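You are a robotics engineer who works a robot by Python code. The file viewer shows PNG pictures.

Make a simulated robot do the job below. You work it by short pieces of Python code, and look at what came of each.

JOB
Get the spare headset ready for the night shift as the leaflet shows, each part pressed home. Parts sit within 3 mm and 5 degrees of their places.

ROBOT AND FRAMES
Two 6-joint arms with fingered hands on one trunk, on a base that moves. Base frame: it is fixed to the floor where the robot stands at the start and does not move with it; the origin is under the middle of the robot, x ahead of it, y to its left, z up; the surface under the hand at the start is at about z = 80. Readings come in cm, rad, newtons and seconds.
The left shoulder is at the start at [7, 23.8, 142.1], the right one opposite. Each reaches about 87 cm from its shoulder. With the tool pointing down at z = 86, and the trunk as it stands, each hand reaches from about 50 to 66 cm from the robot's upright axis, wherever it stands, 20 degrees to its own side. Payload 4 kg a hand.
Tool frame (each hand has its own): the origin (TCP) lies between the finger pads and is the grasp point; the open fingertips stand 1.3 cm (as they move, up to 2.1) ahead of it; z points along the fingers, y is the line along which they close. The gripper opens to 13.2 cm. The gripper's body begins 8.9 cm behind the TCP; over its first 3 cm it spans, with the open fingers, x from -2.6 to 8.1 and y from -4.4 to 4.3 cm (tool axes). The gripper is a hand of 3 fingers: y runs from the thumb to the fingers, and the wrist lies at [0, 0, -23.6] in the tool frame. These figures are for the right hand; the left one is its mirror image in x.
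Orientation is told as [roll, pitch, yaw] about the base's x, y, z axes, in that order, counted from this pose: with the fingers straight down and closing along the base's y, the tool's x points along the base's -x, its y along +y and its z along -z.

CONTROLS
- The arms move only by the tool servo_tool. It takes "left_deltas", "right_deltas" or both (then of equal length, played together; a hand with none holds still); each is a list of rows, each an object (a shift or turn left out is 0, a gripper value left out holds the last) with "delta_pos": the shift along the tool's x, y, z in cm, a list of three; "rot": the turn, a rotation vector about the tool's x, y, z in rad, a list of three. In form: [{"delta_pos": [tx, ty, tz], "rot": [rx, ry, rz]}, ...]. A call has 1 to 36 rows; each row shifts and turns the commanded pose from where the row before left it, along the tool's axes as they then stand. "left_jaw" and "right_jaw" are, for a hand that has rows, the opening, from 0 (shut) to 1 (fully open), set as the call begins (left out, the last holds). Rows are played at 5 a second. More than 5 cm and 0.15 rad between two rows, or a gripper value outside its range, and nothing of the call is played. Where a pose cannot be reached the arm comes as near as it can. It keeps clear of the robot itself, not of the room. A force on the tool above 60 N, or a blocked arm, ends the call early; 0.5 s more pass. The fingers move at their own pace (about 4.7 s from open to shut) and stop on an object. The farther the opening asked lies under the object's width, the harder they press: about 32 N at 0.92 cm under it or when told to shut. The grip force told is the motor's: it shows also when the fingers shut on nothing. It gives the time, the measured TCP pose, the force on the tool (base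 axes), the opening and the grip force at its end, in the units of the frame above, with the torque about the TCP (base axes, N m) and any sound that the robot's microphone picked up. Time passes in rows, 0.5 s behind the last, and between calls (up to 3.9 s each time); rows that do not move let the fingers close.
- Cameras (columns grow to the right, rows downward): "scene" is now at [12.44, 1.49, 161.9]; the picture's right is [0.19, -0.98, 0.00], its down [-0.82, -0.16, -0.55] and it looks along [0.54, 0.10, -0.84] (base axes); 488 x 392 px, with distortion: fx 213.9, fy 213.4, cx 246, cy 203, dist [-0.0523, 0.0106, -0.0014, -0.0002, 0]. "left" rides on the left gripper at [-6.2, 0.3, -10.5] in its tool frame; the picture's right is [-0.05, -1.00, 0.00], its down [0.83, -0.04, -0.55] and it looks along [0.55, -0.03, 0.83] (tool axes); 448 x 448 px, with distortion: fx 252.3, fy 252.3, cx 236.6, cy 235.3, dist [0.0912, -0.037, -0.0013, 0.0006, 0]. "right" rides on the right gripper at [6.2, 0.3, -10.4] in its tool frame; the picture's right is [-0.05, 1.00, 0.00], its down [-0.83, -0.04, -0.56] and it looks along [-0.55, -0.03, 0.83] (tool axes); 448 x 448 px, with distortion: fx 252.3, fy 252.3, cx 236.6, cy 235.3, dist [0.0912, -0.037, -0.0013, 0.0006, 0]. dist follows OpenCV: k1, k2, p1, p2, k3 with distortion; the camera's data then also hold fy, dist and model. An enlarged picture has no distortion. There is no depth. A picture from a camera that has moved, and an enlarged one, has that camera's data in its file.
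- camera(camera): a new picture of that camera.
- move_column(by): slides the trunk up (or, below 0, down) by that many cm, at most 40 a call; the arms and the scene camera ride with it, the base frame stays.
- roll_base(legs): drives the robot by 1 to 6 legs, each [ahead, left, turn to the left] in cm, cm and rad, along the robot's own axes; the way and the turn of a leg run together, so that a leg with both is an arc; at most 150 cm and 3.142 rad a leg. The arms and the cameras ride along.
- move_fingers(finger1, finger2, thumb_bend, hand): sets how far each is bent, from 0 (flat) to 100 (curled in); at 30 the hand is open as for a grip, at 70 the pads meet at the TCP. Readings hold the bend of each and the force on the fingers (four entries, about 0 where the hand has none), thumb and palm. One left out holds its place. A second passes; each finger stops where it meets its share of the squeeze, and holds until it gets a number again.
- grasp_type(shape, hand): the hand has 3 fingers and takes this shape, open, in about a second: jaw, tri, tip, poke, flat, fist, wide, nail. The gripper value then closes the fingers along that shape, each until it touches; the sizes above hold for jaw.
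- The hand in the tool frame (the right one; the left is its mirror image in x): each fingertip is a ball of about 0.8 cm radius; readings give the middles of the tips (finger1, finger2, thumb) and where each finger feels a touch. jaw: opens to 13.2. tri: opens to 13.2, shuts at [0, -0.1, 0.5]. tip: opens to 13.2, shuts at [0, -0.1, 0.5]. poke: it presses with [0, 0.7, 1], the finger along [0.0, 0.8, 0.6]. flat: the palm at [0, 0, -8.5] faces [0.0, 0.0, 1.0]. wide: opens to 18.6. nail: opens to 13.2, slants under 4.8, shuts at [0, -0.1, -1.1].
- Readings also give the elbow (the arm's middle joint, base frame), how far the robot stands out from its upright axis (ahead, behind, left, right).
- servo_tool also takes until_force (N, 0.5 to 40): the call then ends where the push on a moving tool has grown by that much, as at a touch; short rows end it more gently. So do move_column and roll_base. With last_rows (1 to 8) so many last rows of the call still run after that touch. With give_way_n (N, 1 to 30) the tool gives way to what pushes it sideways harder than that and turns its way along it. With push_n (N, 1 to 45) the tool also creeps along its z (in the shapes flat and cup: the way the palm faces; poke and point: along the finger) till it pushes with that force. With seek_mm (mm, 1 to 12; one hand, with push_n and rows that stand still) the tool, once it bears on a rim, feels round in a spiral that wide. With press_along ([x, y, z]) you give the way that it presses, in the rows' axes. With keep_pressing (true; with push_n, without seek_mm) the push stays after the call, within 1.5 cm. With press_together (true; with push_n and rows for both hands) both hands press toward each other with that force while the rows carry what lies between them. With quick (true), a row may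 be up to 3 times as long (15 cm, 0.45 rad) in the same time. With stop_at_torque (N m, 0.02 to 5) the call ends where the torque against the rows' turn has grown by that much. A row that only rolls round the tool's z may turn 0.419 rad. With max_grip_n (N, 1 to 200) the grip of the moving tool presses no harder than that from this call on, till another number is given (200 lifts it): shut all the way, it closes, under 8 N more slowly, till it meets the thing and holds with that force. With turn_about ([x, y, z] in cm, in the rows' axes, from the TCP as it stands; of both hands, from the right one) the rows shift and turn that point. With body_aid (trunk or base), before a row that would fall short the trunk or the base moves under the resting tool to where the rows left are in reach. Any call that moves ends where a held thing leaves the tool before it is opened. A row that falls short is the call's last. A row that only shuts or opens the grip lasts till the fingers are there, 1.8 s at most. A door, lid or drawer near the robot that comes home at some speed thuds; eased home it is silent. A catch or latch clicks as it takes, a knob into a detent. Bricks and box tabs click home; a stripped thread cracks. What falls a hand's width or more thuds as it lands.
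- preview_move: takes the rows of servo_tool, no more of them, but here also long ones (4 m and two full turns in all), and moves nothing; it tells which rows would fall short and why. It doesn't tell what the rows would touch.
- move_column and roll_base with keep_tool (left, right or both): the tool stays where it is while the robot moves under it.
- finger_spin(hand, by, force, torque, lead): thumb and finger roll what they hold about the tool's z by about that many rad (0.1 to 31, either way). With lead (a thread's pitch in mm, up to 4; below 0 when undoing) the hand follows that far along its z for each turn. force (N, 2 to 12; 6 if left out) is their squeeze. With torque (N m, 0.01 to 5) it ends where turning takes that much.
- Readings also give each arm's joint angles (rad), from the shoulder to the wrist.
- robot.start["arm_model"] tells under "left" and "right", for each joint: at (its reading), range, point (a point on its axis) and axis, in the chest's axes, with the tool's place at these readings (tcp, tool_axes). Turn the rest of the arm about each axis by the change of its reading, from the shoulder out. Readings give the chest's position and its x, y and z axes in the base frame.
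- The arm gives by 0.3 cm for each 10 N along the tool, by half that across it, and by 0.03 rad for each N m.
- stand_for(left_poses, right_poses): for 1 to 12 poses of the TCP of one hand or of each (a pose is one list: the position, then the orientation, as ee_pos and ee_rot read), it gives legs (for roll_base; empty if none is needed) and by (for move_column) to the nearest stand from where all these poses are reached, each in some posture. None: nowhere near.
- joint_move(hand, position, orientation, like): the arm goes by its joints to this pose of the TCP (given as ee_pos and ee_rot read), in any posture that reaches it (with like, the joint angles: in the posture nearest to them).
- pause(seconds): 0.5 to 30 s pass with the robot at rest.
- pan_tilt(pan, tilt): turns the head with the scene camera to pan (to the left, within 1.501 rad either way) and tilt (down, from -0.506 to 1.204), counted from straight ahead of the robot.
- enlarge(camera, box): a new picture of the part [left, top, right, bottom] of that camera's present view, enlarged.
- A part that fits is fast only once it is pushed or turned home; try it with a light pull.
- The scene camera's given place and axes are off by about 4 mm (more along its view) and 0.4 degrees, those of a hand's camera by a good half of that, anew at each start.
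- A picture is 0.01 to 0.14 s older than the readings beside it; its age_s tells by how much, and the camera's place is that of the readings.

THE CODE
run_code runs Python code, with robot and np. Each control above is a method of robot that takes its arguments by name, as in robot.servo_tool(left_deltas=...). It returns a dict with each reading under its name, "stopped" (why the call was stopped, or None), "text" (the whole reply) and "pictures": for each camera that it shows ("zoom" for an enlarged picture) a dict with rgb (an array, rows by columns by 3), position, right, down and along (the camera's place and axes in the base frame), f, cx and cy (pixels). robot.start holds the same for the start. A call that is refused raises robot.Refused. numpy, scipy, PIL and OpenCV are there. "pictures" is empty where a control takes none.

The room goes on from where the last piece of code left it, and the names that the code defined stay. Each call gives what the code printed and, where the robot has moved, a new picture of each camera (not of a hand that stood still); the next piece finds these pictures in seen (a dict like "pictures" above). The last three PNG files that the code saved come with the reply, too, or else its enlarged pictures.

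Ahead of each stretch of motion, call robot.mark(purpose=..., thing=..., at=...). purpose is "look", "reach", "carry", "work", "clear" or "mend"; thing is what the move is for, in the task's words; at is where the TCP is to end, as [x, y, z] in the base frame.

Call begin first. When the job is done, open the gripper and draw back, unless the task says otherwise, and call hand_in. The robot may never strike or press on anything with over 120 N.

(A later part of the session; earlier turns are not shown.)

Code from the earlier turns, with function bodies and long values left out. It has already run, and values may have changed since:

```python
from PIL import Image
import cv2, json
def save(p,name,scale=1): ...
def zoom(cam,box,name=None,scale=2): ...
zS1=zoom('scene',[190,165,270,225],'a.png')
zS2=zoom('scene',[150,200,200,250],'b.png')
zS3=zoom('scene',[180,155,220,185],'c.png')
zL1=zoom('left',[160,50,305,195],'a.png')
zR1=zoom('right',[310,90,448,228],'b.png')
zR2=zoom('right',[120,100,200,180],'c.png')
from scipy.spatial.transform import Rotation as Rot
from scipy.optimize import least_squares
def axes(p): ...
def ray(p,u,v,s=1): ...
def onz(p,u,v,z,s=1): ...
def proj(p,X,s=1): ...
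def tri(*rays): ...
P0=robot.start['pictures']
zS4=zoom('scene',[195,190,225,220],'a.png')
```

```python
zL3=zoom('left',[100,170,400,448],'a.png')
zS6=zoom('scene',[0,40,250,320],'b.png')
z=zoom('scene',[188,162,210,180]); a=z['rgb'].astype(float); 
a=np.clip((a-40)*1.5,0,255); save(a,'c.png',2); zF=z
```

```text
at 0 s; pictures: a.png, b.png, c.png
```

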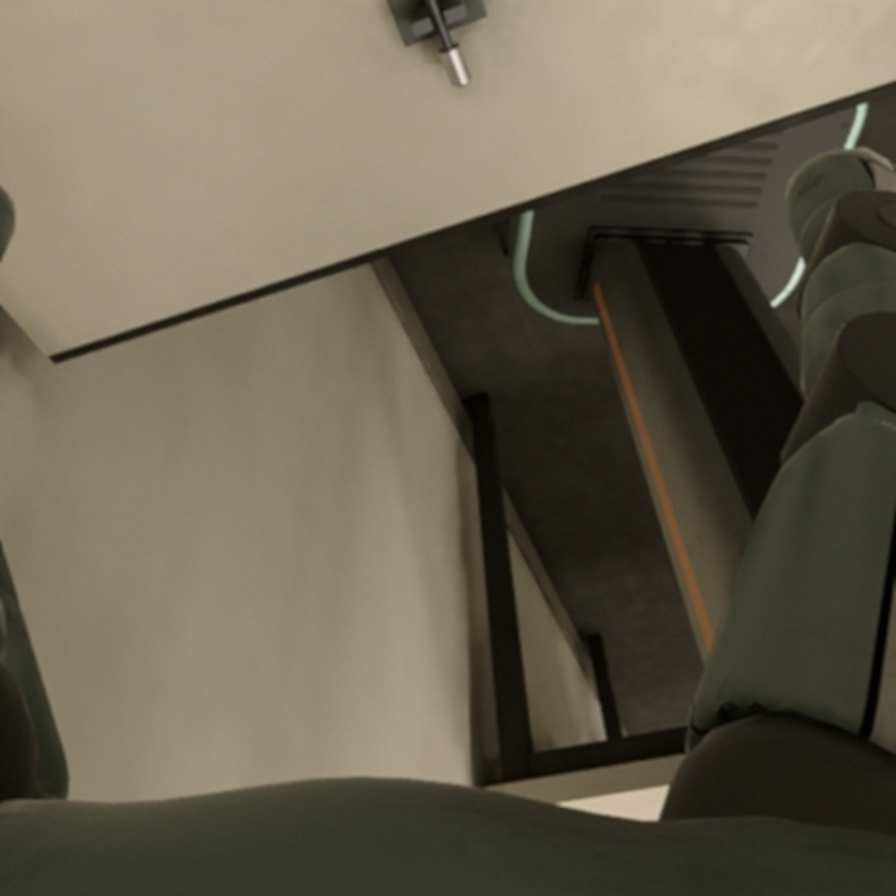

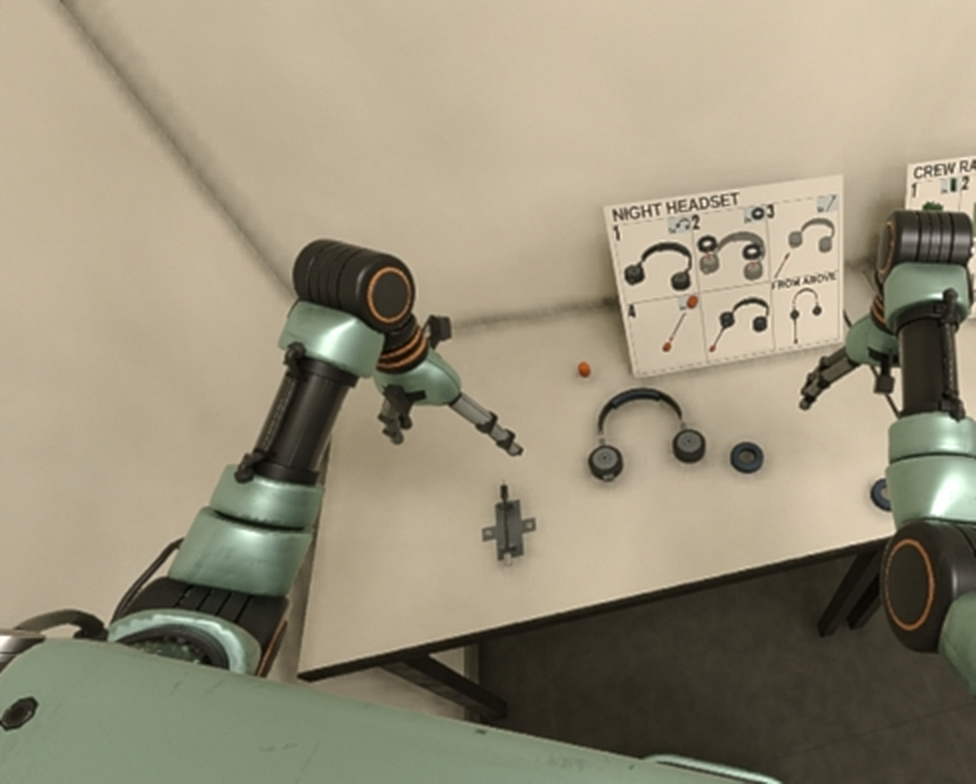

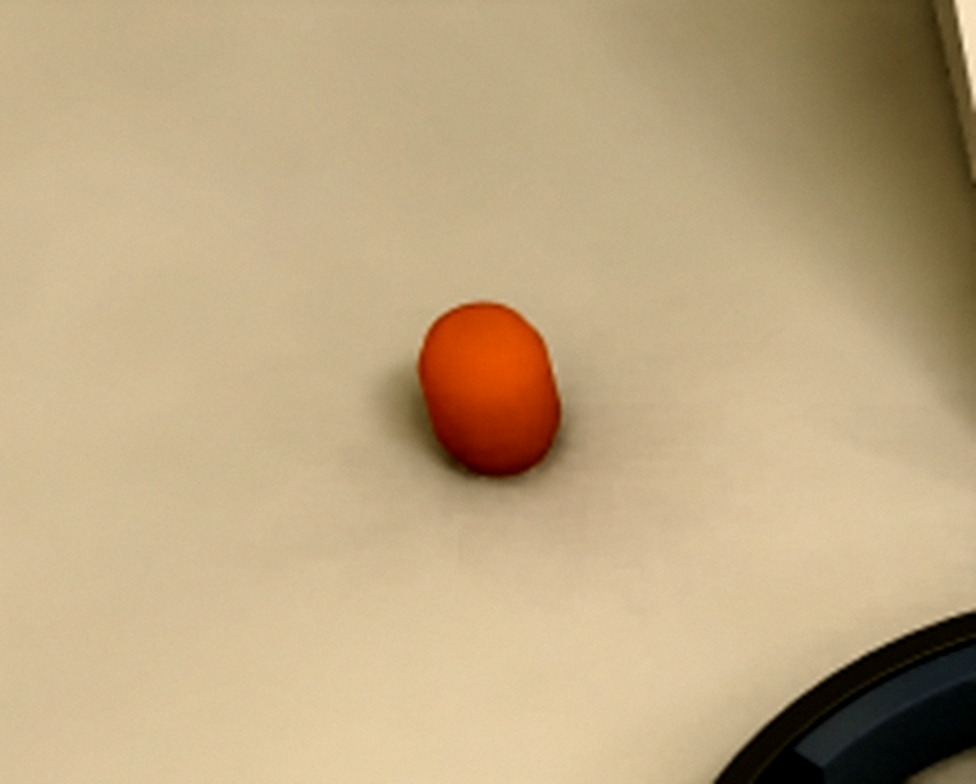

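```python
e1=onz(zL3,52,355,80,2); e2=onz(zL3,890,84,80,2); print(e1,e2,np.degrees(np.arctan2(*(e2-e1)[[1,0]]))+90)
s1=onz(zS6,298,673,80,2); s2=onz(zS6,885,541,80,2); print(s1,s2,np.degrees(np.arctan2(*(s2-s1)[[1,0]]))+90)
TH=np.radians(23.0)
A_=np.array([np.cos(TH),np.sin(TH),0]); L_=np.array([-np.sin(TH),np.cos(TH),0]); Z_=np.array([0,0,1.])
def al(X): X=np.array(X,float); return np.array([X@A_,X@L_,X[2]])
def fal(a,l,z): return a*A_+l*L_+z*Z_
print('edge',al(e1),al(e2),al(s1),al(s2))
for uv in [(388,259),(467,410),(505,488),(582,636)]: print('wall',al(onz(zL3,*uv,0,2)))
for uv in [(479,648),(481,715)]: print('wall',al(onz(zS6,*uv,0,2)))
print('leg',al(onz(zS6,500,712,0,2)),al(onz(zS6,828,632,0,2)))
print('back',al(onz(zS6,480,322,80,2)),al(onz(zS6,600,304,80,2)))
print('leaflet',al(onz(zS6,634,375,80,2)),al(onz(zS6,842,343,80,2)))
for zz in (95,98,101): print(al(onz(zS6,604,206,zz,2)),al(onz(zS6,843,176,zz,2)))
AM=robot.start['arm_model']
R0=np.diag([-1.,1,-1])
def rpy2R(r): return Rot.from_euler('xyz',r).as_matrix()@R0
def R2rpy(R): return Rot.from_matrix(R@R0.T).as_euler('xyz')
def fk(h,q,full=False):
    m=AM[h]; R=np.eye(3); t=np.zeros(3); pts=[]
    for i in range(7):
        ax=np.array(m['axis'][i]); p=np.array(m['point'][i]); pts.append(R@p+t)
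        if np.linalg.norm(ax)<.5: continue
        Ri=Rot.from_rotvec(ax/np.linalg.norm(ax)*(q[i]-m['at'][i])).as_matrix()
        t=R@(p-Ri@p)+t; R=R@Ri
    P=R@np.array(m['tcp'])+t; RT=R@np.array(m['tool_axes']).T
    return (P,RT,pts) if full else (P,RT)
IDX=[0,1,3,4,5,6]
def chest(st): # st = x,y,heading,chest z
    Rz=Rot.from_euler('z',st[2]).as_matrix(); return np.array([st[0],st[1],st[3]])+Rz@np.array([.5,0,0]),Rz
def ik(h,P,R,st,q0=None,lim=False):
    c,Rz=chest(st); Pl=Rz.T@(np.array(P)-c); Rl=Rz.T@R
    q0=np.array(AM[h]['at'] if q0 is None else q0,float)
    def f(x):
        q=np.zeros(7); q[IDX]=x; p,r=fk(h,q); return np.r_[p-Pl,30*Rot.from_matrix(r@Rl.T).as_rotvec()]
    s=least_squares(f,q0[IDX],method='lm'); q=np.zeros(7); q[IDX]=s.x
    rg=np.array(AM[h]['range'])[IDX]; mg=np.minimum(s.x-rg[:,0],rg[:,1]-s.x)
    pts=[Rz@p+c for p in fk(h,q,True)[2]]
    return q,float(np.linalg.norm(s.fun)),mg,pts
print(ik('left',robot.start['left_ee_pos'],rpy2R(robot.start['left_ee_rot']),(0,0.16,0,142))[:3])
items={'cupL':(59.4,27.9,84),'cupR':(65.3,14.7,84),'c1':(65,4.3,82),'c2':(62.4,-20.4,82),'plug':(50,41.5,83),'jack':(55,26,82),'foam':(78.8,37.9,82)}
for k,v in items.items(): print(k,al(v))
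for hd in (0,12,23):
  for h in ('left','right'):
    for k,v in items.items():
        q,e,mg,pts=ik(h,v,rpy2R([0,0,TH]),(0,0,np.radians(hd),142))
        print(hd,h,k,q,round(e,2),'margin',round(mg.min(),2),IDX[mg.argmin()],'elbow',al(pts[3]))
```

```text
[19.05 59.29 80.  ] [38.716 15.625 80.   ] 24.245451631621435
[18.908 60.7   80.   ] [ 54.304 -19.202  80.   ] 23.89320337936242
edge [40.702 47.134 80.   ] [41.743 -0.745 80.   ] [41.122 48.486 80.   ] [ 42.485 -38.894  80.   ]
wall [-12.597  47.984   0.   ]
wall [-54.707  46.422   0.   ]
wall [-81.739  46.012   0.   ]
wall [-148.781   43.75     0.   ]
wall [65.81  50.694  0.   ]
wall [47.984 50.079  0.   ]
leg [47.658 45.158  0.   ] [ 49.134 -46.755   0.   ]
back [106.486  24.093  80.   ] [106.612  -0.719  80.   ]
leaflet [85.399 -4.935 80.   ] [ 84.924 -46.955  80.   ]
[117.689  -5.151  95.   ] [117.638 -55.768  95.   ]
[112.951  -5.077  98.   ] [112.903 -53.424  98.   ]
[108.214  -5.002 101.   ] [108.167 -51.079 101.   ]
(array([ 0.235,  0.584,  0.   ,  1.808,  0.635, -2.006,  1.715]), 1.7255944573026143e-14, array([1.387, 0.985, 0.705, 2.227, 0.001, 1.287]))
cupL [65.579  2.473 84.   ]
cupR [ 65.853 -11.983  84.   ]
c1 [ 61.513 -21.439  82.   ]
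c2 [ 49.469 -43.16   82.   ]
plug [62.241 18.664 83.   ]
jack [60.787  2.443 82.   ]
foam [87.344  4.098 82.   ]
0 left cupL [ 0.707  0.07   0.     0.561  0.057 -1.272  1.91 ] 0.0 margin 0.47 1 elbow [ 37.915  12.035 119.778]
0 left cupR [ 0.927 -0.131  0.     0.188 -0.085 -1.058  2.115] 3.61 margin 0.15 3 elbow [ 39.229   4.462 125.492]
0 left c1 [ 0.889 -0.273  0.     0.187 -0.187 -0.999  2.272] 6.05 margin 0.13 1 elbow [ 36.224   0.89  125.028]
0 left c2 [ 0.832 -0.576  0.     0.187 -0.401 -0.922  2.595] 13.15 margin -0.17 1 elbow [ 29.126  -5.671 126.249]
0 left plug [ 0.344  0.356  0.     1.018  0.341 -1.397  1.785] 0.0 margin 0.61 5 elbow [ 32.143  24.188 114.867]
0 left jack [ 0.487  0.043  0.     0.866  0.04  -1.357  1.944] 0.0 margin 0.44 1 elbow [ 32.621  13.328 115.246]
0 left foam [ 0.96   0.172  0.     0.188  0.105 -0.911  1.789] 14.98 margin 0.15 3 elbow [ 43.354  13.231 126.52 ]
0 right cupL [ 0.818 -0.678  0.     0.188 -0.467 -0.93  -1.248] 14.55 margin -0.28 1 elbow [ 23.749 -14.197 127.239]
0 right cupR [ 0.889 -0.511  0.     0.188 -0.333 -0.966 -1.426] 11.68 margin -0.11 1 elbow [ 25.087 -19.582 126.832]
0 right c1 [ 0.877 -0.386  0.     0.188 -0.266 -0.973 -1.551] 8.48 margin 0.02 1 elbow [ 24.741 -23.351 125.441]
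0 right c2 [ 0.885 -0.052  0.     0.188 -0.039 -1.04  -1.913] 2.03 margin 0.15 3 elbow [ 22.452 -33.663 124.157]
0 right plug [ 0.676 -0.843  0.     0.188 -0.658 -0.868 -1.063] 18.49 margin -0.44 1 elbow [ 21.015  -8.869 127.358]
0 right jack [ 0.757 -0.679  0.     0.188 -0.515 -0.928 -1.228] 12.01 margin -0.28 1 elbow [ 22.87  -13.788 126.034]
0 right foam [ 0.902 -0.637  0.     0.188 -0.375 -0.756 -1.316] 31.97 margin -0.24 1 elbow [ 25.005 -15.872 128.497]
12 left cupL [ 0.92  -0.13   0.     0.188 -0.086 -1.069  1.905] 2.59 margin 0.15 3 elbow [ 37.332  12.574 125.288]
12 left cupR [ 0.924 -0.317  0.     0.188 -0.202 -1.016  2.103] 7.36 margin 0.08 1 elbow [ 35.242   7.046 126.181]
12 left c1 [ 0.867 -0.445  0.     0.187 -0.305 -0.959  2.247] 9.78 margin -0.04 1 elbow [ 32.435   3.7   125.704]
12 left c2 [ 0.757 -0.726  0.     0.188 -0.533 -0.882  2.546] 16.64 margin -0.32 1 elbow [ 25.76   -2.611 126.758]
12 left plug [ 0.619  0.112  0.     0.675  0.096 -1.3    1.672] 0.0 margin 0.51 1 elbow [ 32.758  21.363 117.937]
12 left jack [ 0.862 -0.151  0.     0.188 -0.111 -1.054  1.933] 0.36 margin 0.15 3 elbow [ 36.137  12.129 123.808]
12 left foam [ 0.988 -0.034  0.     0.188 -0.018 -0.876  1.798] 18.66 margin 0.15 3 elbow [ 39.183  15.35  127.029]
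12 right cupL [ 0.88  -0.521  0.     0.188 -0.345 -0.974 -1.204] 10.91 margin -0.12 1 elbow [ 28.396 -13.594 126.716]
12 right cupR [ 0.921 -0.34   0.     0.188 -0.219 -1.011 -1.397] 7.86 margin 0.06 1 elbow [ 29.894 -19.261 126.229]
12 right c1 [ 0.891 -0.21   0.     0.188 -0.147 -1.013 -1.531] 4.71 margin 0.15 3 elbow [ 29.508 -23.273 124.727]
12 right c2 [ 0.615  0.154  0.     0.64   0.13  -1.265 -1.891] 0.0 margin 0.56 1 elbow [ 21.887 -33.587 117.943]
12 right plug [ 0.783 -0.705  0.     0.188 -0.507 -0.909 -1.004] 15.21 margin -0.3 1 elbow [ 25.397  -8.113 126.923]
12 right jack [ 0.82  -0.53   0.     0.188 -0.387 -0.969 -1.18 ] 8.5 margin -0.13 1 elbow [ 27.401 -13.149 125.445]
12 right foam [ 0.957 -0.466  0.     0.188 -0.263 -0.792 -1.28 ] 27.97 margin -0.06 1 elbow [ 29.871 -15.473 128.087]
23 left cupL [ 0.918 -0.3    0.     0.187 -0.195 -1.031  1.895] 6.01 margin 0.1 1 elbow [ 33.291  14.143 125.943]
23 left cupR [ 0.899 -0.476  0.     0.187 -0.306 -0.976  2.079] 10.83 margin -0.07 1 elbow [ 31.301   8.948 126.742]
23 left c1 [ 0.823 -0.592  0.     0.188 -0.415 -0.921  2.211] 13.12 margin -0.19 1 elbow [ 28.682   5.741 126.245]
23 left c2 [ 0.654 -0.851  0.     0.187 -0.677 -0.845  2.492] 19.57 margin -0.45 1 elbow [ 22.375  -0.463 127.15 ]
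23 left plug [ 0.898 -0.076  0.     0.188 -0.052 -1.062  1.654] 1.55 margin 0.15 3 elbow [ 34.006  21.196 124.578]
23 left jack [ 0.861 -0.315  0.     0.187 -0.226 -1.021  1.92 ] 3.67 margin 0.09 1 elbow [ 32.212  13.709 124.549]
23 left foam [ 0.99  -0.214  0.     0.188 -0.118 -0.842  1.793] 22.3 margin 0.15 3 elbow [ 34.978  16.832 127.487]
23 right cupL [ 0.911 -0.367  0.     0.188 -0.24  -1.015 -1.175] 7.44 margin 0.03 1 elbow [ 32.626 -12.394 126.157]
23 right cupR [ 0.929 -0.172  0.     0.188 -0.113 -1.05  -1.383] 4.37 margin 0.15 3 elbow [ 34.23  -18.403 125.602]
23 right c1 [ 0.88  -0.037  0.     0.188 -0.028 -1.046 -1.528] 1.37 margin 0.15 3 elbow [ 33.747 -22.701 124.008]
23 right c2 [ 0.348  0.377  0.     0.968  0.36  -1.357 -1.786] 0.0 margin 0.65 5 elbow [ 20.156 -35.683 115.058]
23 right plug [ 0.847 -0.566  0.     0.188 -0.389 -0.948 -0.96 ] 11.95 margin -0.16 1 elbow [ 29.392  -6.696 126.448]
23 right jack [ 0.853 -0.383  0.     0.188 -0.277 -1.006 -1.147] 5.15 margin 0.02 1 elbow [ 31.516 -11.925 124.815]
23 right foam [ 0.984 -0.3    0.     0.188 -0.168 -0.826 -1.258] 24.19 margin 0.1 1 elbow [ 34.3   -14.417 127.668]
at 0 s; pictures: none, as the robot has not moved
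```

```python
TH=np.radians(24.0)
A_=np.array([np.cos(TH),np.sin(TH),0]); L_=np.array([-np.sin(TH),np.cos(TH),0])
acc=[]
for i in range(6):
    zF=zoom('scene',[188,162,210,180]); acc.append(zF['rgb'].astype(float))
a=np.mean(acc,0); print(zF['f'])
sat=(a[...,0]-a[...,2])/(a[...,0]+1)
m=(sat>0.55)&(a[...,0]>60)
ys,xs=np.nonzero(m); c=np.array([xs.mean(),ys.mean()]); C=np.cov(np.c_[xs,ys].T); w,V=np.linalg.eigh(C); d=V[:,1]*np.sign(V[1,1]); print(c,np.sqrt(w)*4,np.degrees(np.arctan2(d[0],d[1])))
F0=onz(zF,*c,81.3); print(F0,al(F0))
def foam_pts(cen,ax,R,Ln,rr,n=48):
    ax=ax/np.linalg.norm(ax); u=np.cross(ax,[0.3,0.9,0.1]); u/=np.linalg.norm(u); v=np.cross(ax,u)
    t=np.linspace(0,2*np.pi,n,endpoint=False); out=[]
    for s in (-1,1):
        for b in np.linspace(0,np.pi/2,8):
            r=R-rr+rr*np.cos(b); h=s*(Ln/2-rr+rr*np.sin(b))
            out.append(cen+h*ax+r*(np.outer(np.cos(t),u)+np.outer(np.sin(t),v)))
    return np.vstack(out)
dirs=np.array([[np.cos(t),np.sin(t)] for t in np.linspace(0,2*np.pi,60,endpoint=False)])
sup=(np.c_[xs,ys]@dirs.T).max(0)+0.3
for mode in ('stand','lie'):
    def f(x):
        if mode=='stand': P=foam_pts(np.array([x[0],x[1],80+x[3]/2]),Z_,x[2],x[3],x[4])
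        else: P=foam_pts(np.array([x[0],x[1],80+x[2]]),np.array([np.cos(x[5]),np.sin(x[5]),0]),x[2],x[3],x[4])
        return (proj(zF,P)@dirs.T).max(0)-sup
    s=least_squares(f,[F0[0],F0[1],1.1,3,0.7,TH]); print(mode,s.x,np.degrees(s.x[5]),np.sqrt(np.mean(s.fun**2)))
print([int(a[int(round(c[1]+t*d[1])),int(round(c[0]+t*d[0])),0]) for t in range(-46,47,2)])
g=a[int(c[1])-70:int(c[1])+70,int(c[0])-80:int(c[0])+80,0]
save(cv2.applyColorMap(np.clip((g-70)*1.8,0,255).astype(np.uint8),cv2.COLORMAP_TURBO)[...,::-1],'a.png',6)
```

```text
3093.3
[244.263 194.485] [68.098 90.076] 16.98446380184643
[78.953 37.989 81.3  ] [87.578  2.592 81.3  ]
stand [78.503 37.738  1.117  3.655  1.363  0.419] 24.000000000000004 0.34174765034881466
lie [79.097 38.064  1.128  3.608  1.373  0.487] 27.9039290598162 0.30791113765220574
[179, 153, 150, 167, 169, 171, 173, 175, 177, 179, 181, 182, 183, 185, 185, 186, 186, 186, 184, 183, 182, 181, 180, 178, 175, 172, 166, 163, 158, 155, 151, 148, 146, 140, 139, 139, 136, 131, 124, 121, 117, 112, 105, 96, 85, 91, 104]
at 0 s; pictures: a.png
```

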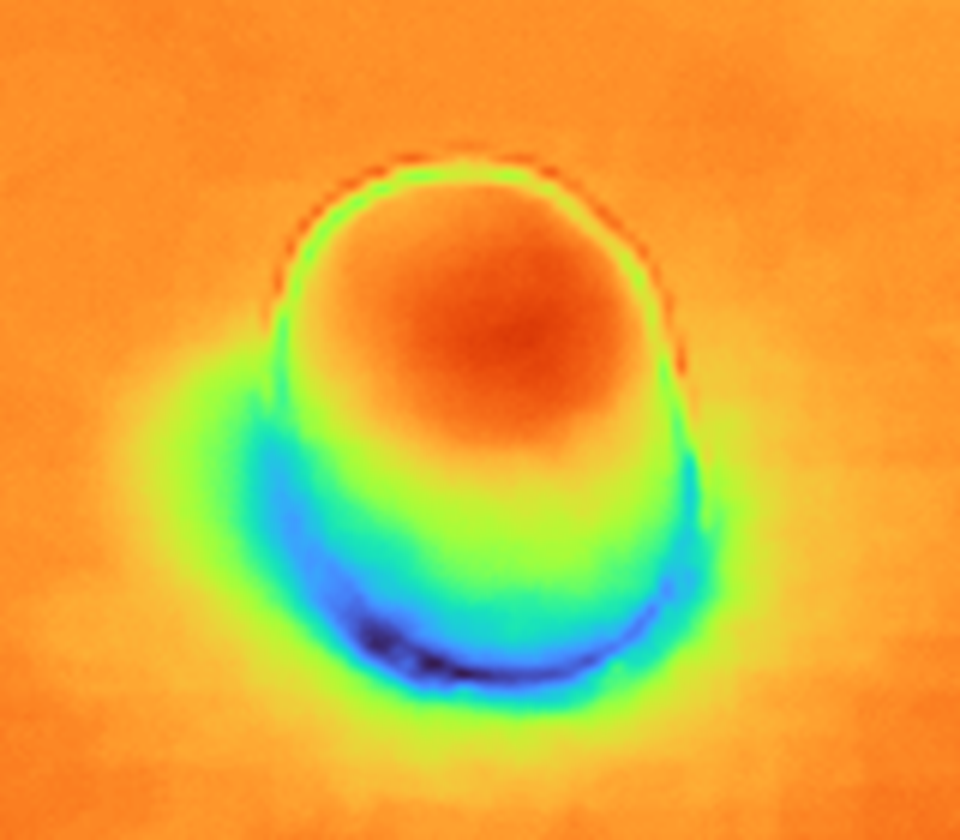

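```python
from scipy.ndimage import map_coordinates, gaussian_filter
def circ(c,r,n=72,t0=0,t1=2*np.pi):
    t=np.linspace(t0,t1,n,endpoint=False); return np.array(c)+r*(np.outer(np.cos(t),A_)+np.outer(np.sin(t),L_))
def overlay(p,curves,name,s=2,crop=None):
    im=cv2.resize(np.ascontiguousarray(p['rgb']).astype(np.uint8),None,fx=s,fy=s,interpolation=cv2.INTER_CUBIC)
    im=(255*(im/255.)**0.7).astype(np.uint8)
    for X in curves:
        for u,v in proj(p,X,s):
            if abs(u)<1e4 and abs(v)<1e4: cv2.circle(im,(int(round(u)),int(round(v))),1,(255,0,0),-1)
    if crop: im=im[crop[1]:crop[3],crop[0]:crop[2]]
    Image.fromarray(im).save(name)
def onplane(p,u,v,X0,n,s=1):
    o,d=ray(p,u,v,s); return o+d*((np.array(X0)-o)@n)/(d@n)
c=onz(zS4,404,371,83.2,2); print(c,al(c))
cur=[circ(c,1.85),circ(c-[0,0,.6],3.0),circ(c-[0,0,3.2],3.0)]
overlay(zS4,cur,'a.png')
for d in (3.2,3.3,3.4,3.5):
    print(d,[al(onplane(zS4,*uv,c-d*A_,A_,2))-al(c)+[0,0,3.2] for uv in [(448,591),(391,560),(490,543),(404,620),(503,600)]])
c2=onz(zR1,853,407,83.2,2); print(c2,al(c2))
overlay(zR1,[circ(c2,1.85),circ(c2-[0,0,.6],3.0),circ(c2-[0,0,3.2],3.0)],'b.png')
zz=zoom('scene',[110,150,190,215],'c.png')
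```

```text
[59.307 27.85  83.2  ] [65.507  1.32  83.2  ]
3.2 [array([-3.2 , -0.01,  1.17]), array([-3.2  ,  0.752,  2.478]), array([-3.2  , -0.896,  2.399]), array([-3.2  ,  0.834,  0.533]), array([-3.2  , -0.856,  0.542])]
3.3 [array([-3.3 , -0.02,  1.33]), array([-3.3  ,  0.741,  2.636]), array([-3.3  , -0.905,  2.557]), array([-3.3  ,  0.823,  0.695]), array([-3.3  , -0.865,  0.703])]
3.4 [array([-3.4  , -0.029,  1.491]), array([-3.4  ,  0.73 ,  2.794]), array([-3.4  , -0.913,  2.715]), array([-3.4  ,  0.811,  0.856]), array([-3.4  , -0.873,  0.865])]
3.5 [array([-3.5  , -0.039,  1.651]), array([-3.5  ,  0.718,  2.952]), array([-3.5  , -0.921,  2.873]), array([-3.5  ,  0.799,  1.018]), array([-3.5  , -0.881,  1.026])]
[65.177 13.353 83.2  ] [ 64.973 -14.311  83.2  ]
at 0 s; pictures: a.png, b.png, c.png
```

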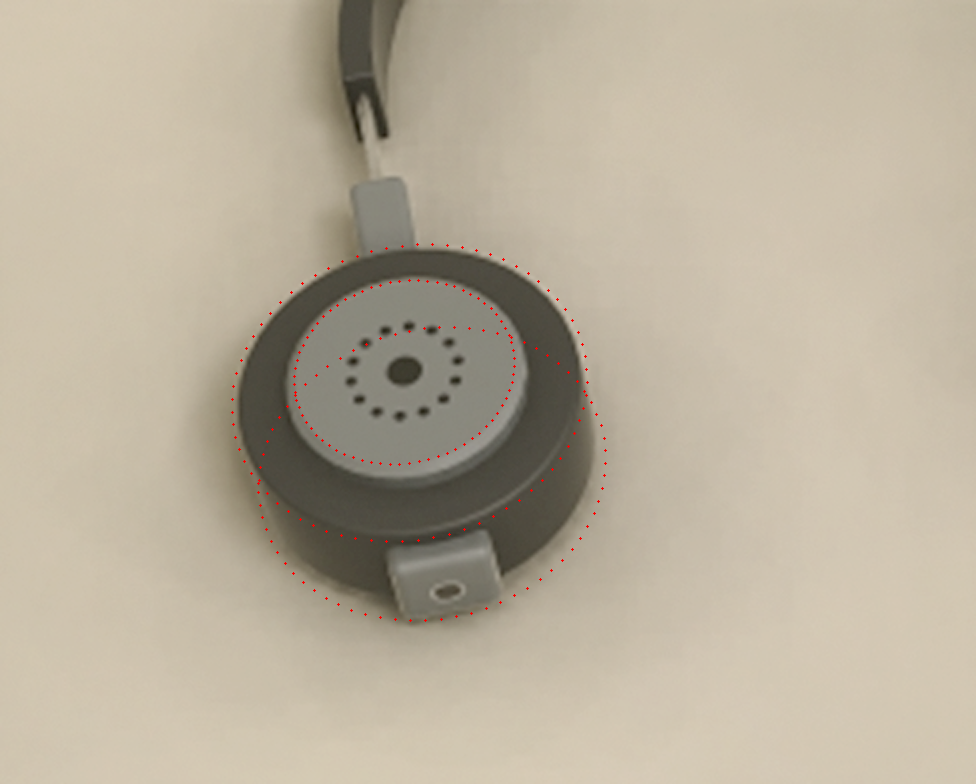

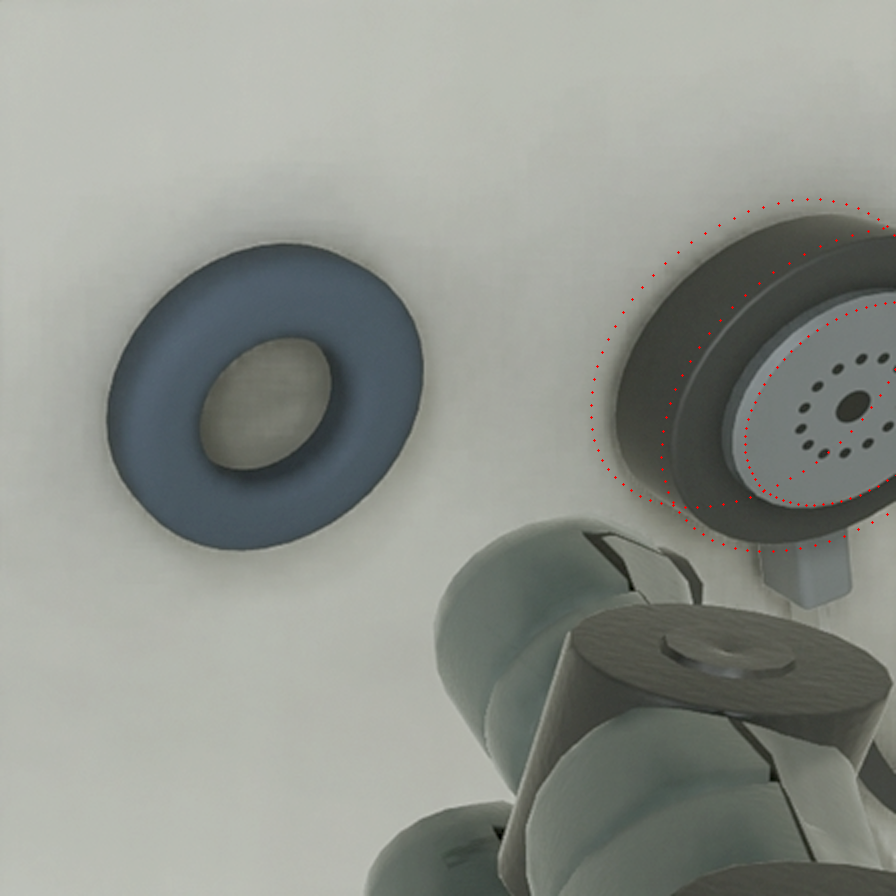

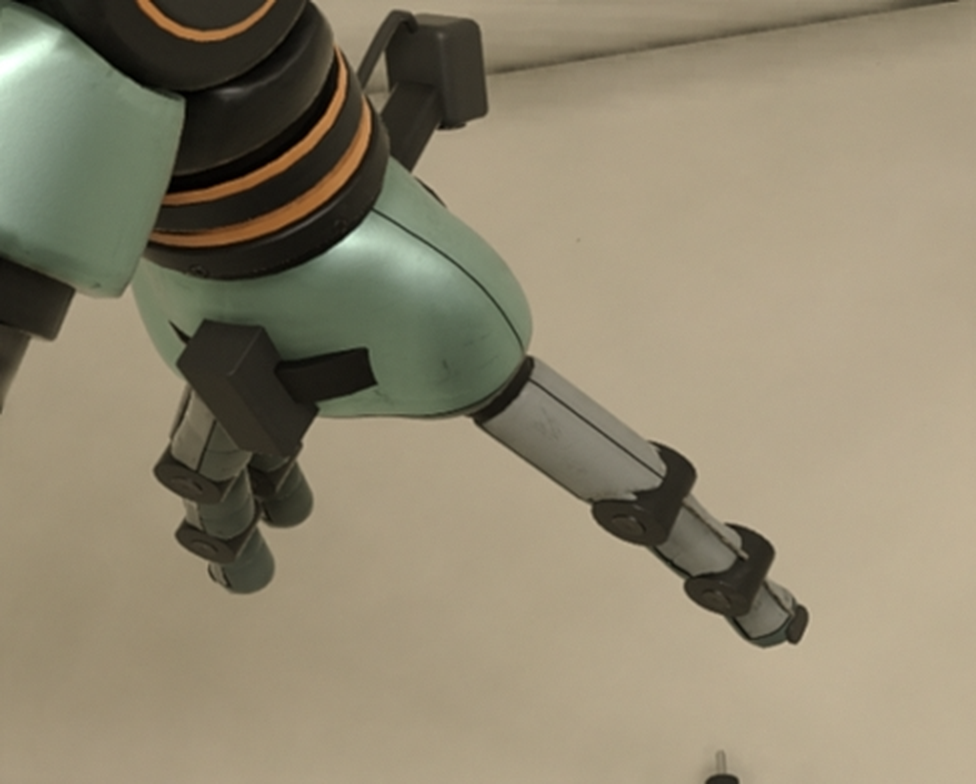

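```python
from scipy.spatial.transform import Slerp
S=dict(robot.start)
def upd(r):
    for k,v in r.items():
        if k!='pictures': S[k]=v
    return r
def pose(h): return np.array(S[h+'_ee_pos'],float),rpy2R(S[h+'_ee_rot'])
def down(yaw_deg): return rpy2R([0,0,np.radians(yaw_deg)])
def rows_from(poses):
    out=[]
    for (p0,R0_),(p1,R1_) in zip(poses[:-1],poses[1:]):
        out.append({'delta_pos':[float(x) for x in R0_.T@(p1-p0)],'rot':[float(x) for x in Rot.from_matrix(R0_.T@R1_).as_rotvec()]})
    return out
def ease(n,ramp=3):
    v=np.minimum(1,np.minimum(np.arange(n)+.7,np.arange(n)[::-1]+.5)/ramp); return np.r_[0,np.cumsum(v)/v.sum()]
def bez(C,t):
    C=[np.array(c,float) for c in C]
    while len(C)>1: C=[(1-t)*a+t*b for a,b in zip(C[:-1],C[1:])]
    return C[0]
def path(h,P,R=None,via=(),n=None,v=3.0,w=0.125,start=None,rv=None,rspan=(0,1)):
    p0,Ra=pose(h) if start is None else start; R=Ra if R is None else R
    C=[p0,*via,np.array(P,float)]; tt=np.linspace(0,1,400); Q=np.array([bez(C,t) for t in tt]); s=np.r_[0,np.cumsum(np.linalg.norm(np.diff(Q,axis=0),axis=1))]+tt*1e-6
    if rv is None: rv=Rot.from_matrix(Ra.T@R).as_rotvec()
    if n is None: n=int(np.ceil(max(s[-1]/v,np.linalg.norm(rv)/w/(rspan[1]-rspan[0]))))+3
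    return [(bez(C,np.interp(u*s[-1],s,tt)),Ra@Rot.from_rotvec(rv*np.clip((u-rspan[0])/(rspan[1]-rspan[0]),0,1)).as_matrix()) for u in ease(n)]
def show(hs=('left','right')):
    print('t',S['time_s'],'stopped',S['stopped'],'chest',S['chest position'],'base',S['robot x, y, heading'])
    for h in hs:
        print(h,'pos',S[h+'_ee_pos'],'al',al(S[h+'_ee_pos']),'rot',S[h+'_ee_rot'],'F(al)',al(S[h+'_wrist_force']),'M',S[h+'_moment'],'gap',S[h+'_finger_gap'],'grip',S[h+'_grip_force'])
        print('   tips',S[h+'_fingertips'],'bend',S[h+'_bend'],'ff',S[h+'_finger forces'],'q',S[h+'_joint angles'],'elbow',al(S[h+'_elbow']))
def extra(r):
    known=tuple(k+':' for k in robot.start.keys())
    print('\n'.join(l for l in r['text'].split('\n') if not l.startswith(known)))
zR3=zoom('right',[230,270,400,440])
zS7=zoom('scene',[205,120,305,180])
print(onz(zR1,266,399,80.6,2),onz(zS1,865,502,80.6,2),onz(zR2,461,447,80.6,2))
pl=path('left',[64.9,3.8,105.5],down(-156),n=26); pr=path('right',[62.4,-20.5,105.5],down(24),n=26)
print(robot.preview_move(left_deltas=rows_from(pl),right_deltas=rows_from(pr))['text'])
q=None
for p,R in pl[::3]+[pl[-1]]:
    q,e,mg,pts=ik('left',p,R,(0,.16,0,142),q); print(q,round(e,2),mg.min().round(2),al(pts[3]))
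```

```text
[65.264  3.596 80.6  ] [65.53   4.598 80.6  ] [ 62.471 -20.476  80.6  ]
left hand would fall short: row 2, 3, 4, 5, 6, 7, 9, 25 (row 2: joint 5 at its end (1 is at the shoulder); short by 0.8 cm and 0.052 rad; another posture of the arm reaches the last pose; with body_aid the robot looks for a place from which the rows are in reach)
left fingertips at the last pose, as now bent (base frame): [[66.8, -3.5, 105.0], [69.0, -2.5, 105.1], [61.8, 10.6, 105.2]]
right fingertips at the last pose, as now bent (base frame): [[58.1, -14.3, 105.1], [60.3, -13.3, 105.1], [65.2, -27.4, 105.2]]
[ 0.235  0.584  0.     1.808  0.635 -2.006  1.715] 0.0 0.0 [ 31.779  31.251 116.823]
[ 0.29   0.465  0.     1.791  0.511 -2.06   1.483] 0.0 -0.05 [ 32.177  27.47  115.53 ]
[ 0.372  0.274  0.     1.739  0.3   -2.109  1.073] 0.0 -0.1 [ 32.567  21.057 114.479]
[ 0.446  0.109  0.     1.661  0.116 -2.111  0.679] 0.0 -0.1 [ 32.675  15.315 114.679]
[ 0.518 -0.03   0.     1.556 -0.028 -2.079  0.316] 0.0 -0.07 [ 32.72   10.44  115.789]
[ 0.596 -0.142  0.     1.421 -0.129 -2.023 -0.013] 0.0 -0.02 [ 32.93    6.437 117.565]
[ 0.688 -0.228  0.     1.249 -0.188 -1.948 -0.312] 0.0 0.06 [ 33.498   3.191 119.929]
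[ 0.807 -0.292  0.     1.025 -0.207 -1.851 -0.585] 0.0 0.11 [ 34.59    0.531 123.072]
[ 0.973 -0.334  0.     0.712 -0.186 -1.712 -0.82 ] 0.0 0.07 [ 36.329  -1.641 127.588]
[ 1.032 -0.341  0.     0.603 -0.171 -1.662 -0.871] 0.0 0.06 [ 36.915  -2.14  129.219]
at 0 s; pictures: scene, 026_zoom.png, 027_zoom.png
```

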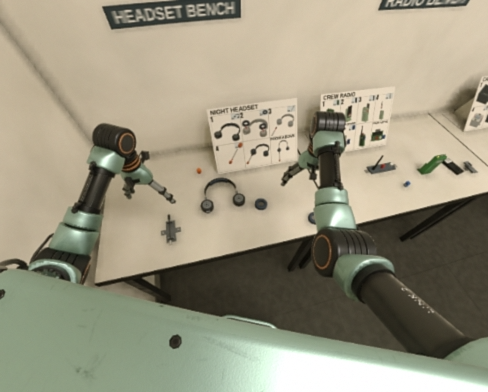

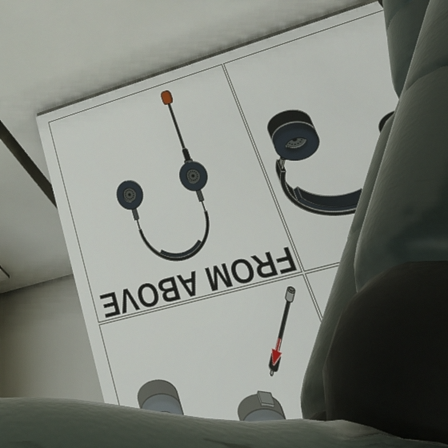

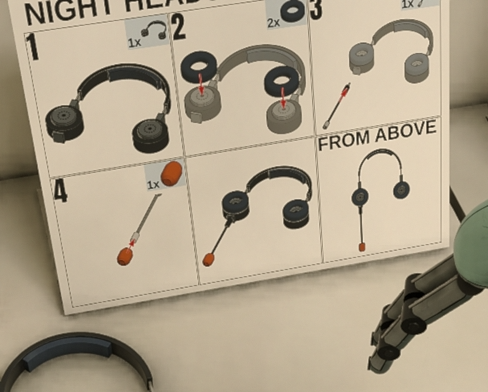

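```python
for zt in (104,102.5,101):
    pl=path('left',[65.2,3.7,zt],down(-156),via=[[60,31,zt]],n=26); pr=path('right',[62.4,-20.5,zt],down(24),n=26)
    print(zt,robot.preview_move(left_deltas=rows_from(pl),right_deltas=rows_from(pr))['text'].split('\n')[0])
    print(ik('left',*pl[-1],(0,.16,0,142),q)[:3])
print({k:v for k,v in robot.preview_move(left_deltas=rows_from(pl)).items() if k!='pictures'})
```

```text
104 left hand would fall short: row 3, 4, 6, 24, 25 (row 3: joint 5 at its end (1 is at the shoulder); short by 1.6 cm and 0.105 rad; another posture of the arm reaches the last pose; with body_aid the robot looks for a place from which the rows are in reach)
(array([ 1.067, -0.334,  0.   ,  0.491, -0.157, -1.585, -0.859]), 3.313275029663064e-14, array([1.9  , 0.067, 0.457, 2.705, 0.423, 2.143]))
102.5 left hand would fall short: row 3, 5, 24, 25 (row 3: joint 5 at its end (1 is at the shoulder); short by 1.6 cm and 0.105 rad; another posture of the arm reaches the last pose; with body_aid the robot looks for a place from which the rows are in reach)
(array([ 1.089, -0.329,  0.   ,  0.405, -0.149, -1.519, -0.85 ]), 5.368010917193166e-14, array([1.878, 0.073, 0.37 , 2.714, 0.488, 2.152]))
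101 left hand would fall short: row 3, 26 (row 3: joint 5 at its end (1 is at the shoulder); short by 0.8 cm and 0.052 rad; another posture of the arm reaches the last pose; with body_aid the robot looks for a place from which the rows are in reach)
(array([ 1.178, -0.321,  0.   ,  0.188, -0.121, -1.388, -0.831]), 0.013383891247043068, array([1.789, 0.08 , 0.153, 2.741, 0.619, 2.171]))
{'stopped': None, 'text': 'left hand would fall short: row 3, 26 (row 3: joint 5 at its end (1 is at the shoulder); short by 0.8 cm and 0.052 rad; another posture of the arm reaches the last pose; with body_aid the robot looks for a place from which the rows are in reach)\nleft fingertips at the last pose, as now bent (base frame): [[67.1, -3.6, 100.6], [69.3, -2.6, 100.6], [62.1, 10.5, 100.7]]', 'left hand would fall short': 'row 3, 26 (row 3: joint 5 at its end (1 is at the shoulder); short by 0.8 cm and 0.052 rad; another posture of the arm reaches the last pose; with body_aid the robot looks for a place from which the rows are in reach)', 'left fingertips at the last pose, as now bent (base frame)': [[67.1, -3.6, 100.6], [69.3, -2.6, 100.6], [62.1, 10.5, 100.7]]}
at 0 s; pictures: scene
```

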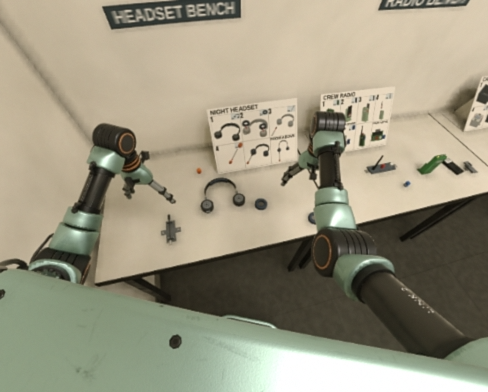

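```python
off=np.array([6,-2,-11.])
for via in ([[60,34,91]],[[62,33,90]],[[63,36,91]]):
    pl=path('left',np.array([65.2,3.7,89])-off,down(-156),via=[np.array(v)-off for v in via],n=26); pr=path('right',np.array([62.4,-20.5,89])-off,down(24),n=26)
    print(robot.preview_move(left_deltas=rows_from(pl),right_deltas=rows_from(pr))['text'].split('\n')[0])
pl2=path('left',np.array([65.2,3.7,81.5])-off,start=pl[-1],n=5)
print(robot.preview_move(left_deltas=rows_from(pl)+rows_from(pl2))['text'].split('\n')[0])
print(ik('left',*pl[-1],(0,.16,0,142),q)[:3]);print(ik('left',*pl2[-1],(0,.16,0,142),q)[:3])
```

```text
left hand would fall short: row 4 (row 4: joint 5 at its end (1 is at the shoulder); short by 1.8 cm and 0.122 rad; no clear posture reaches the last pose from here; it does with the base 0.0 cm ahead and -10.0 to the left; it does with the tool turned by [-0.244, 0.087, 0.0] rad about the base axes; with body_aid the robot looks for a place from which the rows are in reach)
left hand would fall short: row 21, 22, 23, 24, 25, 26 (row 21: the arm would meet the robot's body; short by 0.9 cm and 0.07 rad; no clear posture reaches the last pose from here; it does with the base 0.0 cm ahead and -10.0 to the left; it does with the tool turned by [-0.244, 0.087, 0.0] rad about the base axes; with body_aid the robot looks for a place from which the rows are in reach)
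left hand would fall short: row 21, 22, 23, 24, 25 (row 21: the arm would meet the robot's body; short by 0.4 cm and 0.035 rad; no clear posture reaches the last pose from here; it does with the base 0.0 cm ahead and -10.0 to the left; it does with the tool turned by [-0.244, 0.087, 0.0] rad about the base axes; with body_aid the robot looks for a place from which the rows are in reach)
left hand would fall short: row 21, 22, 23, 24, 25, 27 (row 21: the arm would meet the robot's body; short by 0.4 cm and 0.035 rad; the last pose is in reach with the trunk moved by 5.0 cm; with body_aid the robot looks for a place from which the rows are in reach)
(array([ 0.682, -0.366,  0.   ,  1.041, -0.285, -1.752, -0.967]), 1.106601155058626e-14, array([1.834, 0.035, 1.006, 2.578, 0.255, 2.035]))
(array([ 0.691, -0.328,  0.   ,  0.796, -0.249, -1.519, -0.925]), 3.9596764875773806e-14, array([1.843, 0.074, 0.761, 2.613, 0.488, 2.077]))
at 0 s; pictures: scene
```

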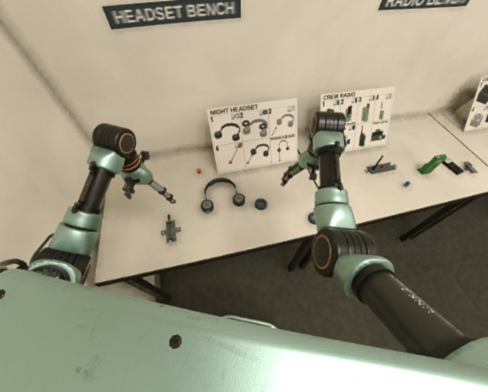

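```python
def stand(): x,y,hd=S['robot x, y, heading']; c=S['chest position']; ax=np.array(S['chest axes'][0]); hd=np.arctan2(ax[1],ax[0]); return (c[0]-.5*np.cos(hd),c[1]-.5*np.sin(hd),hd,c[2])
def pv(h,poses):
    r=robot.preview_move(**{h+'_deltas':rows_from(poses)}); return r.get(h+' hand would fall short')
c0,Rz0=chest(stand())
for q1 in (-0.1,0.15,0.4,0.7,1.0):
    res=[]
    for q2 in (-0.1,-0.15,-0.2,-0.25,-0.3,-0.35,-0.39):
        P,R=fk('left',[q1,q2,0,0.9,0,-1.4,1.7]); Pm,Rm=fk('left',[q1,0.2,0,0.9,0,-1.4,1.7])
        t=pv('left',[pose('left'),(Pm+c0,Rm),(P+c0,R),(P+c0,R)])
        res.append((q2,'ok' if t is None else t[:42]))
        if t and '3' in t.split('(')[0]: break
    print(q1,res)
off=np.array([6,-6,-11.])
pl=path('left',np.array([65.2,3.7,89])-off,down(-156),via=[np.array([63,31,90.5])-off],n=26); pr=path('right',np.array([62.4,-20.5,89])-off,down(24),n=26)
print(pv('left',pl+path('left',np.array([65.2,3.7,81.5])-off,start=pl[-1],n=5)[1:]),pv('right',pr+path('right',np.array([62.4,-20.5,81.5])-off,start=pr[-1],n=5)[1:]))
```

```text
-0.1 [(-0.1, 'ok'), (-0.15, 'ok'), (-0.2, 'row 2, 3 (row 2: the arm would meet the ro')]
0.15 [(-0.1, 'ok'), (-0.15, 'ok'), (-0.2, 'row 2, 3 (row 2: the arm would meet the ro')]
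0.4 [(-0.1, 'ok'), (-0.15, 'ok'), (-0.2, 'row 2, 3 (row 2: the arm would meet the ro')]
0.7 [(-0.1, 'ok'), (-0.15, 'ok'), (-0.2, 'ok'), (-0.25, 'ok'), (-0.3, 'row 2, 3 (row 2: the arm would meet the ro')]
1.0 [(-0.1, 'ok'), (-0.15, 'ok'), (-0.2, 'ok'), (-0.25, 'ok'), (-0.3, 'ok'), (-0.35, 'row 2, 3 (row 2: the arm would meet the ro')]
row 24, 25, 27 (row 24: the arm would meet the robot's body; short by 1.0 cm and 0.07 rad; another posture of the arm reaches the last pose; with body_aid the robot looks for a place from which the rows are in reach) None
at 0 s; pictures: scene
```

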